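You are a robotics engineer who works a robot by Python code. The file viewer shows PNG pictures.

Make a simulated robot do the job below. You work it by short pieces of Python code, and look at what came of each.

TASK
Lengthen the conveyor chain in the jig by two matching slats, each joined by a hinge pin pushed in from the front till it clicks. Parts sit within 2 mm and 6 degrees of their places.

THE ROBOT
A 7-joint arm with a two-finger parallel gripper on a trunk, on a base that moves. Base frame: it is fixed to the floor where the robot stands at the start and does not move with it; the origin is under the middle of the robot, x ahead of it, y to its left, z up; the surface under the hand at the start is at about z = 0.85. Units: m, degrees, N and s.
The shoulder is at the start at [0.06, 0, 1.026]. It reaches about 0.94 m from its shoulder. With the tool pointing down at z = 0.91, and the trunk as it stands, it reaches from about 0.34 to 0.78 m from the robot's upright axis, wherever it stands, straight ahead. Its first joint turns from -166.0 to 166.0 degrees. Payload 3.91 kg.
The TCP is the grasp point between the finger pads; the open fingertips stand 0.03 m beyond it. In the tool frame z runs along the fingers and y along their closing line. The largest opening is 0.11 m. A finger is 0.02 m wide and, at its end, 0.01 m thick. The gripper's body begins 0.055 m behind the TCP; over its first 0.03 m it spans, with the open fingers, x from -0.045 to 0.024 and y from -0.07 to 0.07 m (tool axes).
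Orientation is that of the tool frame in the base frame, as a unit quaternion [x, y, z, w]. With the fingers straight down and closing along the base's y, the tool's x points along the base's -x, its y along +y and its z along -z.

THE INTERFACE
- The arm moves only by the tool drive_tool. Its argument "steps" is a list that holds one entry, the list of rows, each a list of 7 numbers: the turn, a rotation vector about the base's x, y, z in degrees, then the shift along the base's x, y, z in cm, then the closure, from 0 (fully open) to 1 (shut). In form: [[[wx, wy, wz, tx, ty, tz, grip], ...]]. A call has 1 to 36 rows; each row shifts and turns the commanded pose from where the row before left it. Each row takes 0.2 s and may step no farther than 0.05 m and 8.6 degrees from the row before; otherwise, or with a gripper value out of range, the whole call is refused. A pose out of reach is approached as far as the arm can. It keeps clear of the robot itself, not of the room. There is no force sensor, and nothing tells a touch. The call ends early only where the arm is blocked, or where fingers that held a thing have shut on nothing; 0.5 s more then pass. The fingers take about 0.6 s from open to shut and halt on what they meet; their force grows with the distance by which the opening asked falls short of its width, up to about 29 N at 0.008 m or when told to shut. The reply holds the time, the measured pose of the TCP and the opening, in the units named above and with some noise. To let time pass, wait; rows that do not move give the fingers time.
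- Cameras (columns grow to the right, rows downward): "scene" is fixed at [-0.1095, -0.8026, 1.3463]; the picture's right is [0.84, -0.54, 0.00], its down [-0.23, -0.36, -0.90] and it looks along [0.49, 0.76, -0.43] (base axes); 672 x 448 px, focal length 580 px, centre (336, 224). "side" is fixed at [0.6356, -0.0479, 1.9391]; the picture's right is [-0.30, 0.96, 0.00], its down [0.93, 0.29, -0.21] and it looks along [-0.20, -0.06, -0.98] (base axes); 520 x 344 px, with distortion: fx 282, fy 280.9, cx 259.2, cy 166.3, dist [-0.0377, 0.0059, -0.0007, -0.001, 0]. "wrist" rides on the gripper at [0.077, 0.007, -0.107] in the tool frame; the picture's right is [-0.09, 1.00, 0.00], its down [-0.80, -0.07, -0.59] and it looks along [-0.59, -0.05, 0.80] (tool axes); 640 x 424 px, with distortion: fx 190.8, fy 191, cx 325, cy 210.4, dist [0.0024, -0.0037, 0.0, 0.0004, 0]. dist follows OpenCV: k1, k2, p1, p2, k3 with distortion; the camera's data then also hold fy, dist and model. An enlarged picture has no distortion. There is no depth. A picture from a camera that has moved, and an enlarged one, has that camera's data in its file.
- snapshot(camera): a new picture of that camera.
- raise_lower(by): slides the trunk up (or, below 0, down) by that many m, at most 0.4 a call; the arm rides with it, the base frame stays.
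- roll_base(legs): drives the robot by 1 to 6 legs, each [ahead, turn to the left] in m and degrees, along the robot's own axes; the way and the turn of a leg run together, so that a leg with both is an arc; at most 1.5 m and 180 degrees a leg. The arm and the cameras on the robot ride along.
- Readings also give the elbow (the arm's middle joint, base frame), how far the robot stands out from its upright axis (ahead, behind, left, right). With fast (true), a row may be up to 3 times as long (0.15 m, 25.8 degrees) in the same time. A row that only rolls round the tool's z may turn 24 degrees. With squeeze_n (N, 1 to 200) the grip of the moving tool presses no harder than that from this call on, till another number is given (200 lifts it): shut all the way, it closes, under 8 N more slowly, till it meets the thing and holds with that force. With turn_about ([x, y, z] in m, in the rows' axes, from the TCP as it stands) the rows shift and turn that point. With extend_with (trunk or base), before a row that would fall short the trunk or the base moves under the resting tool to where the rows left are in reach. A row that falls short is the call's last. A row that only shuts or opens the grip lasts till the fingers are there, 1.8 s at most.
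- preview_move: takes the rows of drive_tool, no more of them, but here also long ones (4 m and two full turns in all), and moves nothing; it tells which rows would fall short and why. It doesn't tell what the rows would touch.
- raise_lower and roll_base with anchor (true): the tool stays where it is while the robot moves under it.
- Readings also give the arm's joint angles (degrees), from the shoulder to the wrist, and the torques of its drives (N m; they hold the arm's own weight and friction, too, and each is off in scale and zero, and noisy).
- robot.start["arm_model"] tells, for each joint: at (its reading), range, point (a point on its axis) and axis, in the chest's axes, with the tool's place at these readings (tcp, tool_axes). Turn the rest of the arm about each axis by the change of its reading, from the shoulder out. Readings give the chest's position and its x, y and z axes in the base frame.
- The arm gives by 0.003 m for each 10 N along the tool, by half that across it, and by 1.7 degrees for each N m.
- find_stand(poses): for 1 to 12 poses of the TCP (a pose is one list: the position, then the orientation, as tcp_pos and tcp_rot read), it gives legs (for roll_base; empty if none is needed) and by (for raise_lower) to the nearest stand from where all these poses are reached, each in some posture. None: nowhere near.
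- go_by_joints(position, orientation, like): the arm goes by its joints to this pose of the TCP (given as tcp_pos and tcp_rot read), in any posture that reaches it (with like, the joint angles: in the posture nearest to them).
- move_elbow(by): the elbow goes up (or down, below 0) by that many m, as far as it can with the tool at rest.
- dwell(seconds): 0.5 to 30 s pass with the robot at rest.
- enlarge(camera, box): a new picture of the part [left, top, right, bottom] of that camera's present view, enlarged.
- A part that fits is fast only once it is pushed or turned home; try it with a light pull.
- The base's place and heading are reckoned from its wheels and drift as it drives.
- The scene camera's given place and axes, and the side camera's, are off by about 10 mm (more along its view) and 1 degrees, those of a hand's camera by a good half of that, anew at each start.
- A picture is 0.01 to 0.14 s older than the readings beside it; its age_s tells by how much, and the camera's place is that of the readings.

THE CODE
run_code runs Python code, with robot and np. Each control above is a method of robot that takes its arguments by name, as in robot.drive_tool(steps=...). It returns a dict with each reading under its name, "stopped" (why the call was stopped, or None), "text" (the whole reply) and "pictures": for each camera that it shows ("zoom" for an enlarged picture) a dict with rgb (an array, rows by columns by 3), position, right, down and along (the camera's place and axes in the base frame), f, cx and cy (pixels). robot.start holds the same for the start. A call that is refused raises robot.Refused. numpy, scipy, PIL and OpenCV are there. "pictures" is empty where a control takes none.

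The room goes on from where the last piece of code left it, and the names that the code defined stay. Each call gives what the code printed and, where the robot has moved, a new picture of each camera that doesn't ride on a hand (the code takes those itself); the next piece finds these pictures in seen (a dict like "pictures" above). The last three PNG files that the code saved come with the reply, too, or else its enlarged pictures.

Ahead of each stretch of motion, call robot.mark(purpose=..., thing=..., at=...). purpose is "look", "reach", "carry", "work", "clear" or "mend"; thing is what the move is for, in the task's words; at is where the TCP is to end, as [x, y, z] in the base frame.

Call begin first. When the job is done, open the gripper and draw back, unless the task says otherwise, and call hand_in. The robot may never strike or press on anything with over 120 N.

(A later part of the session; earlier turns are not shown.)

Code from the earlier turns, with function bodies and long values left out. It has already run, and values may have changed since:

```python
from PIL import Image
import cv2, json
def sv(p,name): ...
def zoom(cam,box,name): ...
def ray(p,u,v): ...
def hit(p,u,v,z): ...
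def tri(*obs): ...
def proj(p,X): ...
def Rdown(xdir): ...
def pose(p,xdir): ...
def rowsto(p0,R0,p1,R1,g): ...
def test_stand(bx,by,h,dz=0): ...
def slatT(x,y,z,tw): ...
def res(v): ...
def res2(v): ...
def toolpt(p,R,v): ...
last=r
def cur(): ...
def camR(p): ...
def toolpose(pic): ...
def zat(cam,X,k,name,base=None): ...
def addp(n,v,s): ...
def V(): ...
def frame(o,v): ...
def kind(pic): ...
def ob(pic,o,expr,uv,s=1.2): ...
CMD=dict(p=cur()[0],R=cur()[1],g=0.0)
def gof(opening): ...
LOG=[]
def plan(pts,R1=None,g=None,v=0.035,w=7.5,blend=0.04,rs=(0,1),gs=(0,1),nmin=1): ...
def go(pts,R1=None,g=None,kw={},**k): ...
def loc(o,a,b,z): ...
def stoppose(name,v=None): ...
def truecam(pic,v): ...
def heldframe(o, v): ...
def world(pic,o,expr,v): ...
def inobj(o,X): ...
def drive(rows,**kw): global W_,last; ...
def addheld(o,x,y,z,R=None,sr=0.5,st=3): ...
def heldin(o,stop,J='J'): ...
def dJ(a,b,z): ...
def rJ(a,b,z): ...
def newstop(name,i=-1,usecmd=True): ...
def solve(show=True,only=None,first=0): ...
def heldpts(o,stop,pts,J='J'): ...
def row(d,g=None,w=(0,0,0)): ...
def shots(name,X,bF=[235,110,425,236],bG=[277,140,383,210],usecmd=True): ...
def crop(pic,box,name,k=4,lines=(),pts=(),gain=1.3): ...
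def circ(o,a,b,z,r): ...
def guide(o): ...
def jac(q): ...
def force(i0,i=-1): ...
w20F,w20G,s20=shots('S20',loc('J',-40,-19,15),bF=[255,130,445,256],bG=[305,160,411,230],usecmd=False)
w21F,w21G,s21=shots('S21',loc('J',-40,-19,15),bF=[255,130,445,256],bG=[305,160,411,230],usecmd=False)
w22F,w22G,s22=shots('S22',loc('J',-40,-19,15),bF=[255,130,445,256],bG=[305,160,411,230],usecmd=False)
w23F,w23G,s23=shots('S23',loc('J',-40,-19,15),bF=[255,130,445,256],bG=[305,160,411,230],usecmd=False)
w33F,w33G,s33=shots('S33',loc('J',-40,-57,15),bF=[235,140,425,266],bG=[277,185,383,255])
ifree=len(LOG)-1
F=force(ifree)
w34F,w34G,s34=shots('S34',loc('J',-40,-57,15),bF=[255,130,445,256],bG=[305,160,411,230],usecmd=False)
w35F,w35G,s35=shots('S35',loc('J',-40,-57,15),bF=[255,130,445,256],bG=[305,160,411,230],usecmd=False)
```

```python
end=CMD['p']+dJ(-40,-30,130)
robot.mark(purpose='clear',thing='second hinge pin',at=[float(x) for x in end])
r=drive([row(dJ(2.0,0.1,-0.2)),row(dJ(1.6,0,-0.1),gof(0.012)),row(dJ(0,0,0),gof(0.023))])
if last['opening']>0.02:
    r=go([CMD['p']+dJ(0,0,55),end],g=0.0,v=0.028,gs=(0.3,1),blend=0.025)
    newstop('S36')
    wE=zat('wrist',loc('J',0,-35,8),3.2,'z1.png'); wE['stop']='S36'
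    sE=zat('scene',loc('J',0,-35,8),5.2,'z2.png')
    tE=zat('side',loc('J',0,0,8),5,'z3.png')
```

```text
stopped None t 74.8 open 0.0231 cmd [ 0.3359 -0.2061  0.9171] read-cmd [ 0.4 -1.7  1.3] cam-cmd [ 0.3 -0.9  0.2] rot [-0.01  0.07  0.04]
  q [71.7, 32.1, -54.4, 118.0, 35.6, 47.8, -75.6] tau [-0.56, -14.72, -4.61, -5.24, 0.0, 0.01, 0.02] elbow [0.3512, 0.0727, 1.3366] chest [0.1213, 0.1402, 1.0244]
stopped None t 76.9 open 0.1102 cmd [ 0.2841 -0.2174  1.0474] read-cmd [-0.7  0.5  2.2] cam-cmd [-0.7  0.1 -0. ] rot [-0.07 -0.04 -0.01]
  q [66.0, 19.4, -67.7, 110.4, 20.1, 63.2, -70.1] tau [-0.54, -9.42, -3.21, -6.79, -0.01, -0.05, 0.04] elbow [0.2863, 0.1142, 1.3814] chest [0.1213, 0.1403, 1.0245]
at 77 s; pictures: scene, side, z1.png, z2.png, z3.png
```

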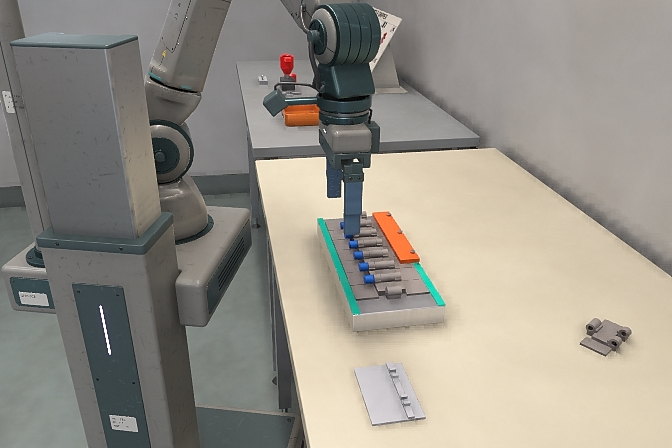

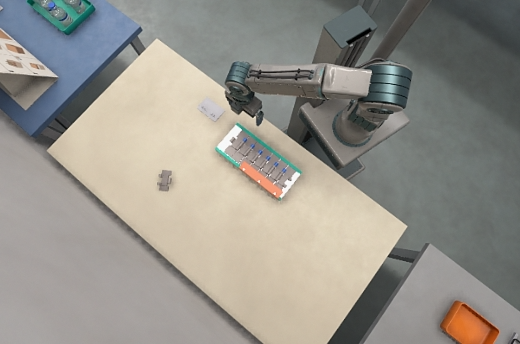

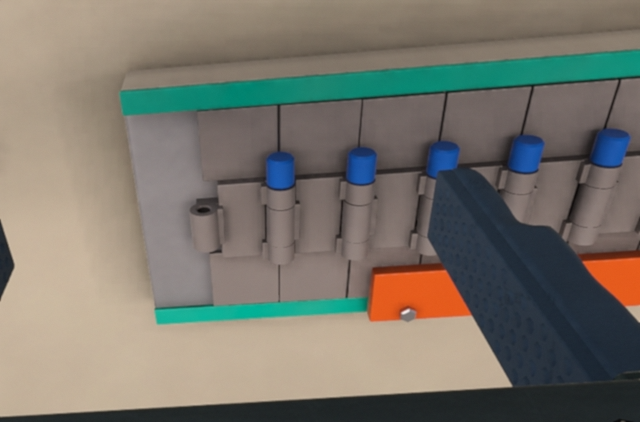

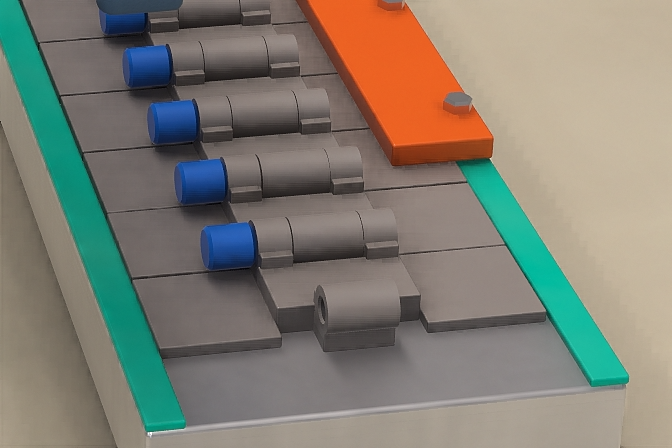

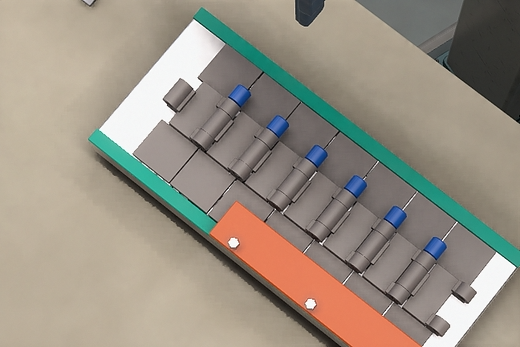

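```python
v=V(); c=truecam(sE,v); zt_=(v['Jz']+v['t'])/1000
print('slat 2 corners',inobj('J',[hit(c,*uv,zt_) for uv in [(161,348),(546,311)]]),'nominal b',-4*v['kb']-v['L'],'a +-',v['W'])
wE2=zat('wrist',loc('J',-10,-30,8),5.5,'z1.png'); wE2['stop']='S36'
for pic in (sE,tE):
    im=np.asarray(pic['rgb']).astype(int); m=((im[...,2]-im[...,0]>60)&(im[...,2]-im[...,1]>35)).astype(np.uint8)
    n,lab,st,cen=cv2.connectedComponentsWithStats(m); c=truecam(pic,v)
    print([(int(st[i,4]),np.round(inobj('J',hit(c,*cen[i],(v['Jz']+12)/1000))[0][:2],1).tolist()) for i in range(1,n) if st[i,4]>150])
```

```text
slat 2 corners [[-56.7479 -93.7856   3.1704]
 [ 56.2453 -93.8473   3.1704]] nominal b -94.61170308196826 a +- 56.70322446615523
[(440, [-28.7, 90.2]), (1349, [-27.3, 59.0]), (1475, [-27.3, 20.7]), (1600, [-27.4, -17.4]), (1887, [-28.2, -56.0])]
[(262, [-30.0, -57.7]), (259, [-29.2, -19.4]), (264, [-29.3, 18.5]), (274, [-29.3, 56.6]), (273, [-29.3, 94.8]), (280, [-29.2, 132.8])]
at 77 s; pictures: z1.png
```

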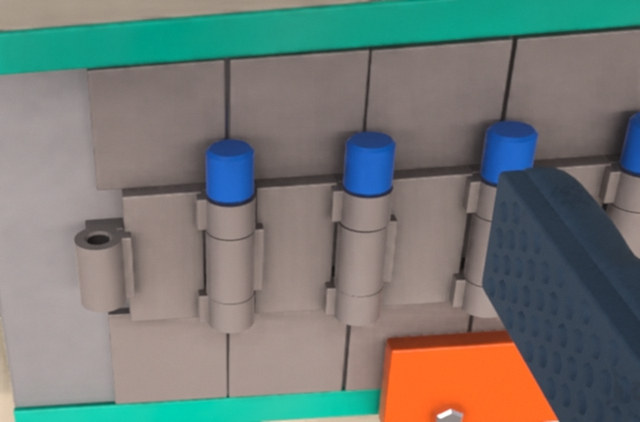

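```python
tiles=[]
for n,pic in [('p1 6N',w20G),('p1 9N',w21G),('p1 15N',w22G),('p1 pull',w23G),('p2 13N',w34G),('p2 pull',w35G)]:
    im=cv2.resize(np.clip(np.asarray(pic['rgb'])[150:380,95:215].astype(float)*1.6,0,255).astype(np.uint8),None,fx=2.5,fy=2.5,interpolation=cv2.INTER_CUBIC)
    cv2.putText(im,n,(5,20),0,0.7,(255,255,0),2); tiles.append(im)
    a=np.asarray(pic['rgb']).astype(float)
    col=a[:,150:160].mean(1); blue=col[:,2]-col[:,0]
    y0=260; yb=y0+np.argmax(blue[y0:]<blue[265:280].mean()/2); red=col[:,0]; yk=yb+np.argmax(red[yb:]>(red[yb+1]+red[yb+28:yb+35].mean())/2)
    print(n,'head edge',yb,'knuckle edge',yk,'gap',yk-yb)
Image.fromarray(np.hstack(tiles)).save('z1.png')
sF=zat('scene',loc('J',-15,-19,10),6,'z2.png')
crop(sF,[180,90,460,350],'z2.png',4)
crop(wE2,[190,110,560,340],'z3.png',4)
```

```text
p1 6N head edge 296 knuckle edge 316 gap 20
p1 9N head edge 296 knuckle edge 302 gap 6
p1 15N head edge 289 knuckle edge 295 gap 6
p1 pull head edge 289 knuckle edge 297 gap 8
p2 13N head edge 293 knuckle edge 301 gap 8
p2 pull head edge 293 knuckle edge 301 gap 8
at 77 s; pictures: z1.png, z2.png, z3.png
```

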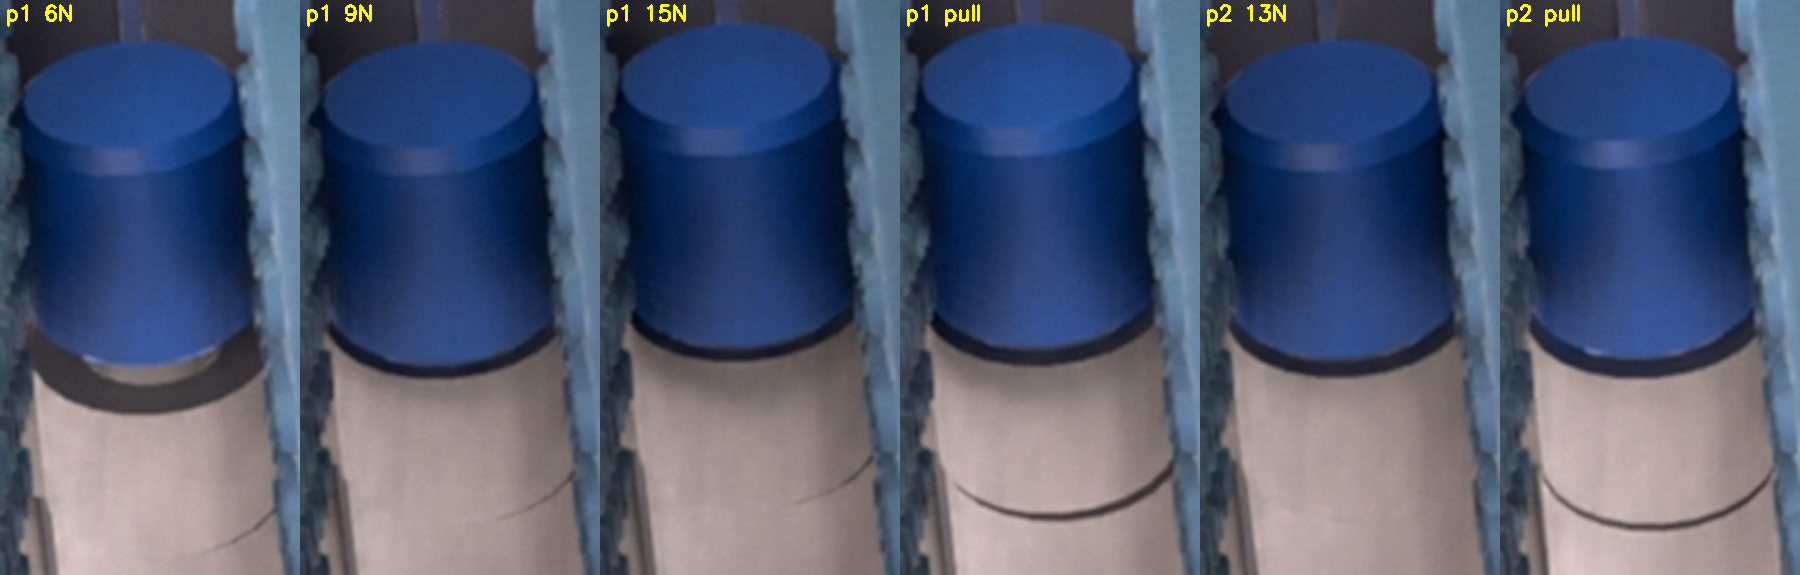

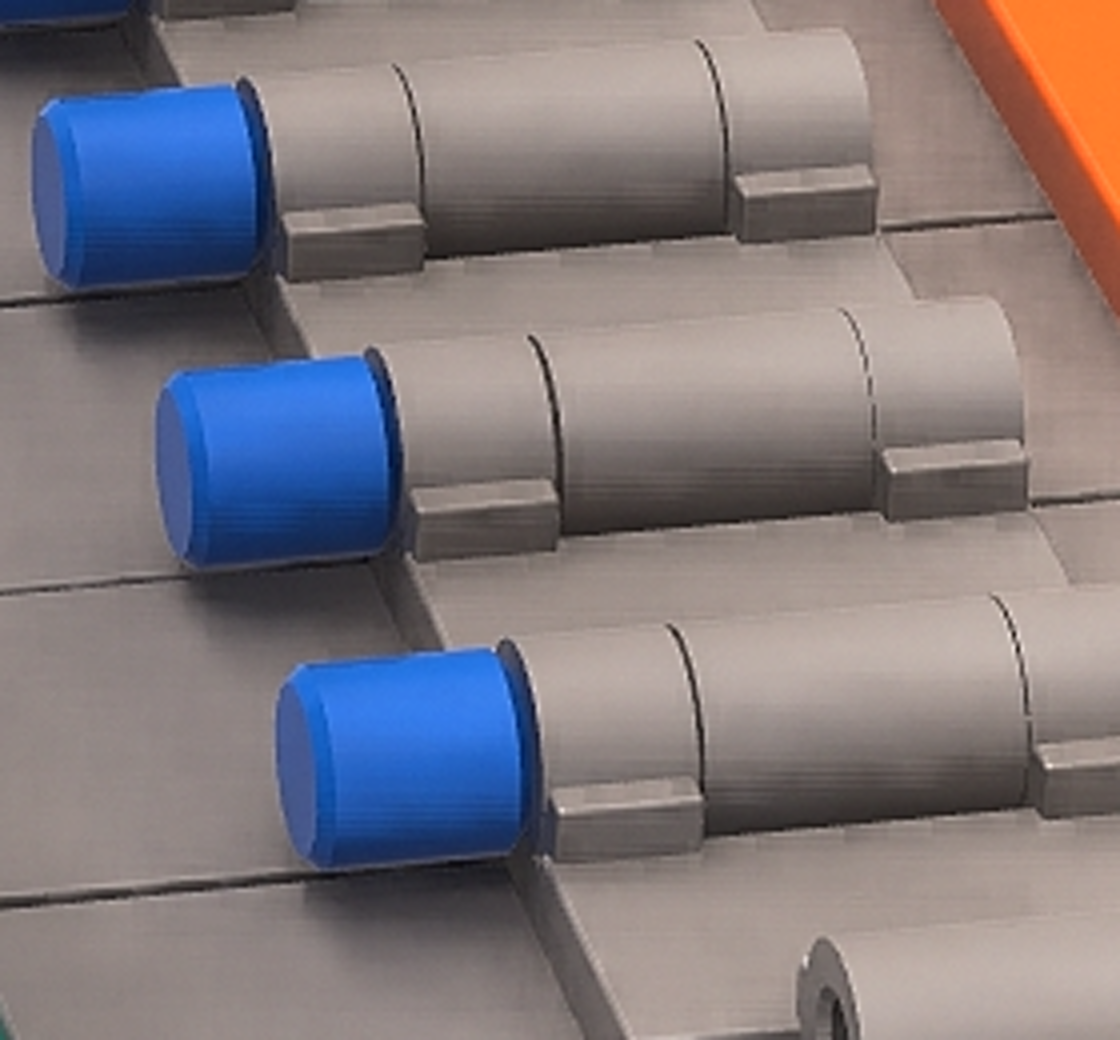

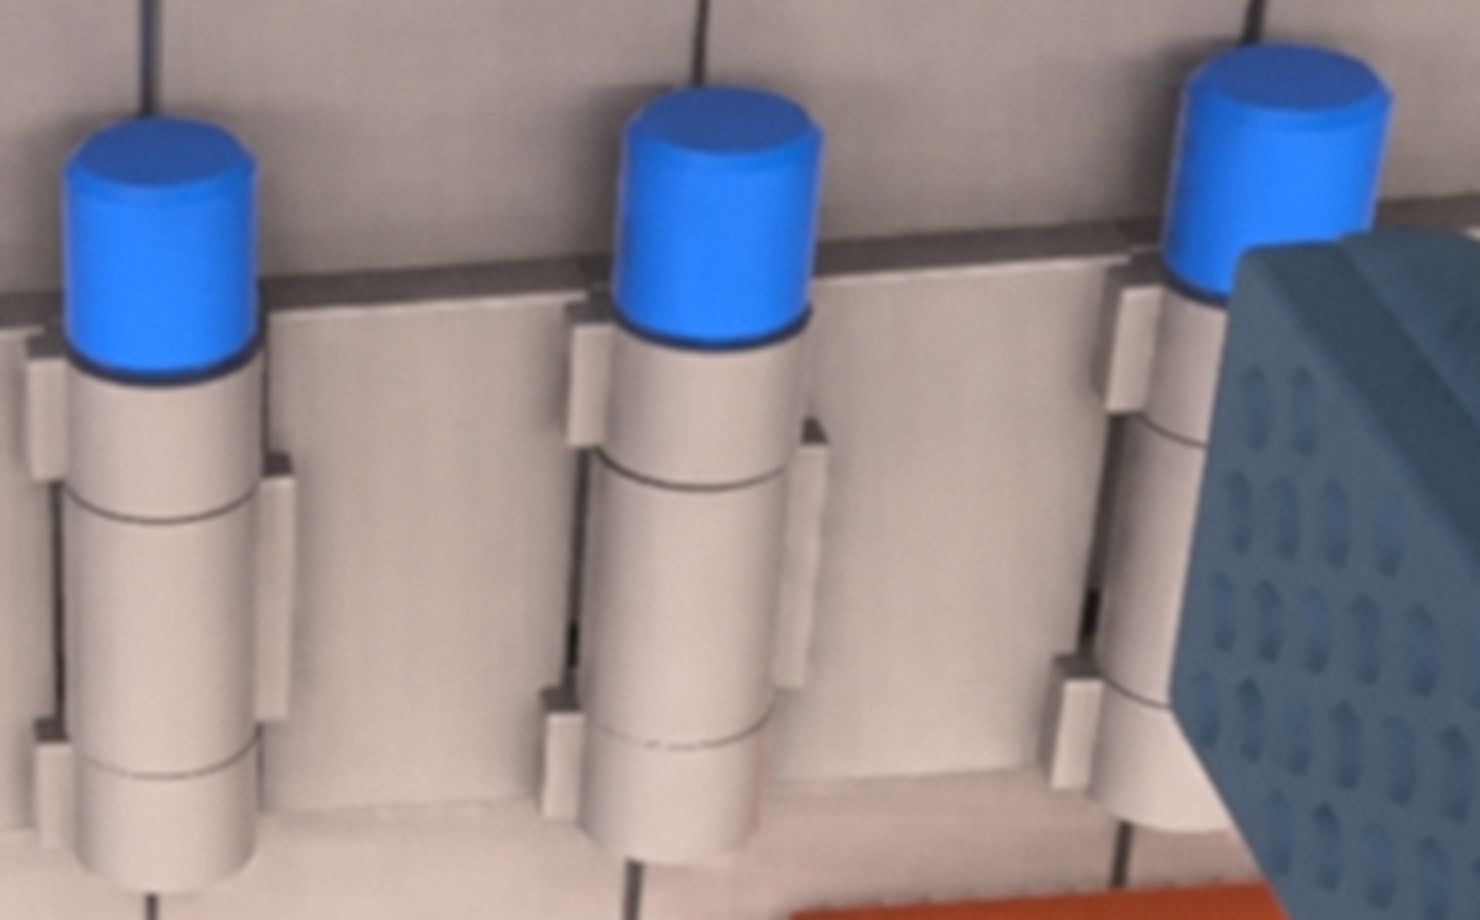

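Request:
hand_in()

```text
Handed in.
```

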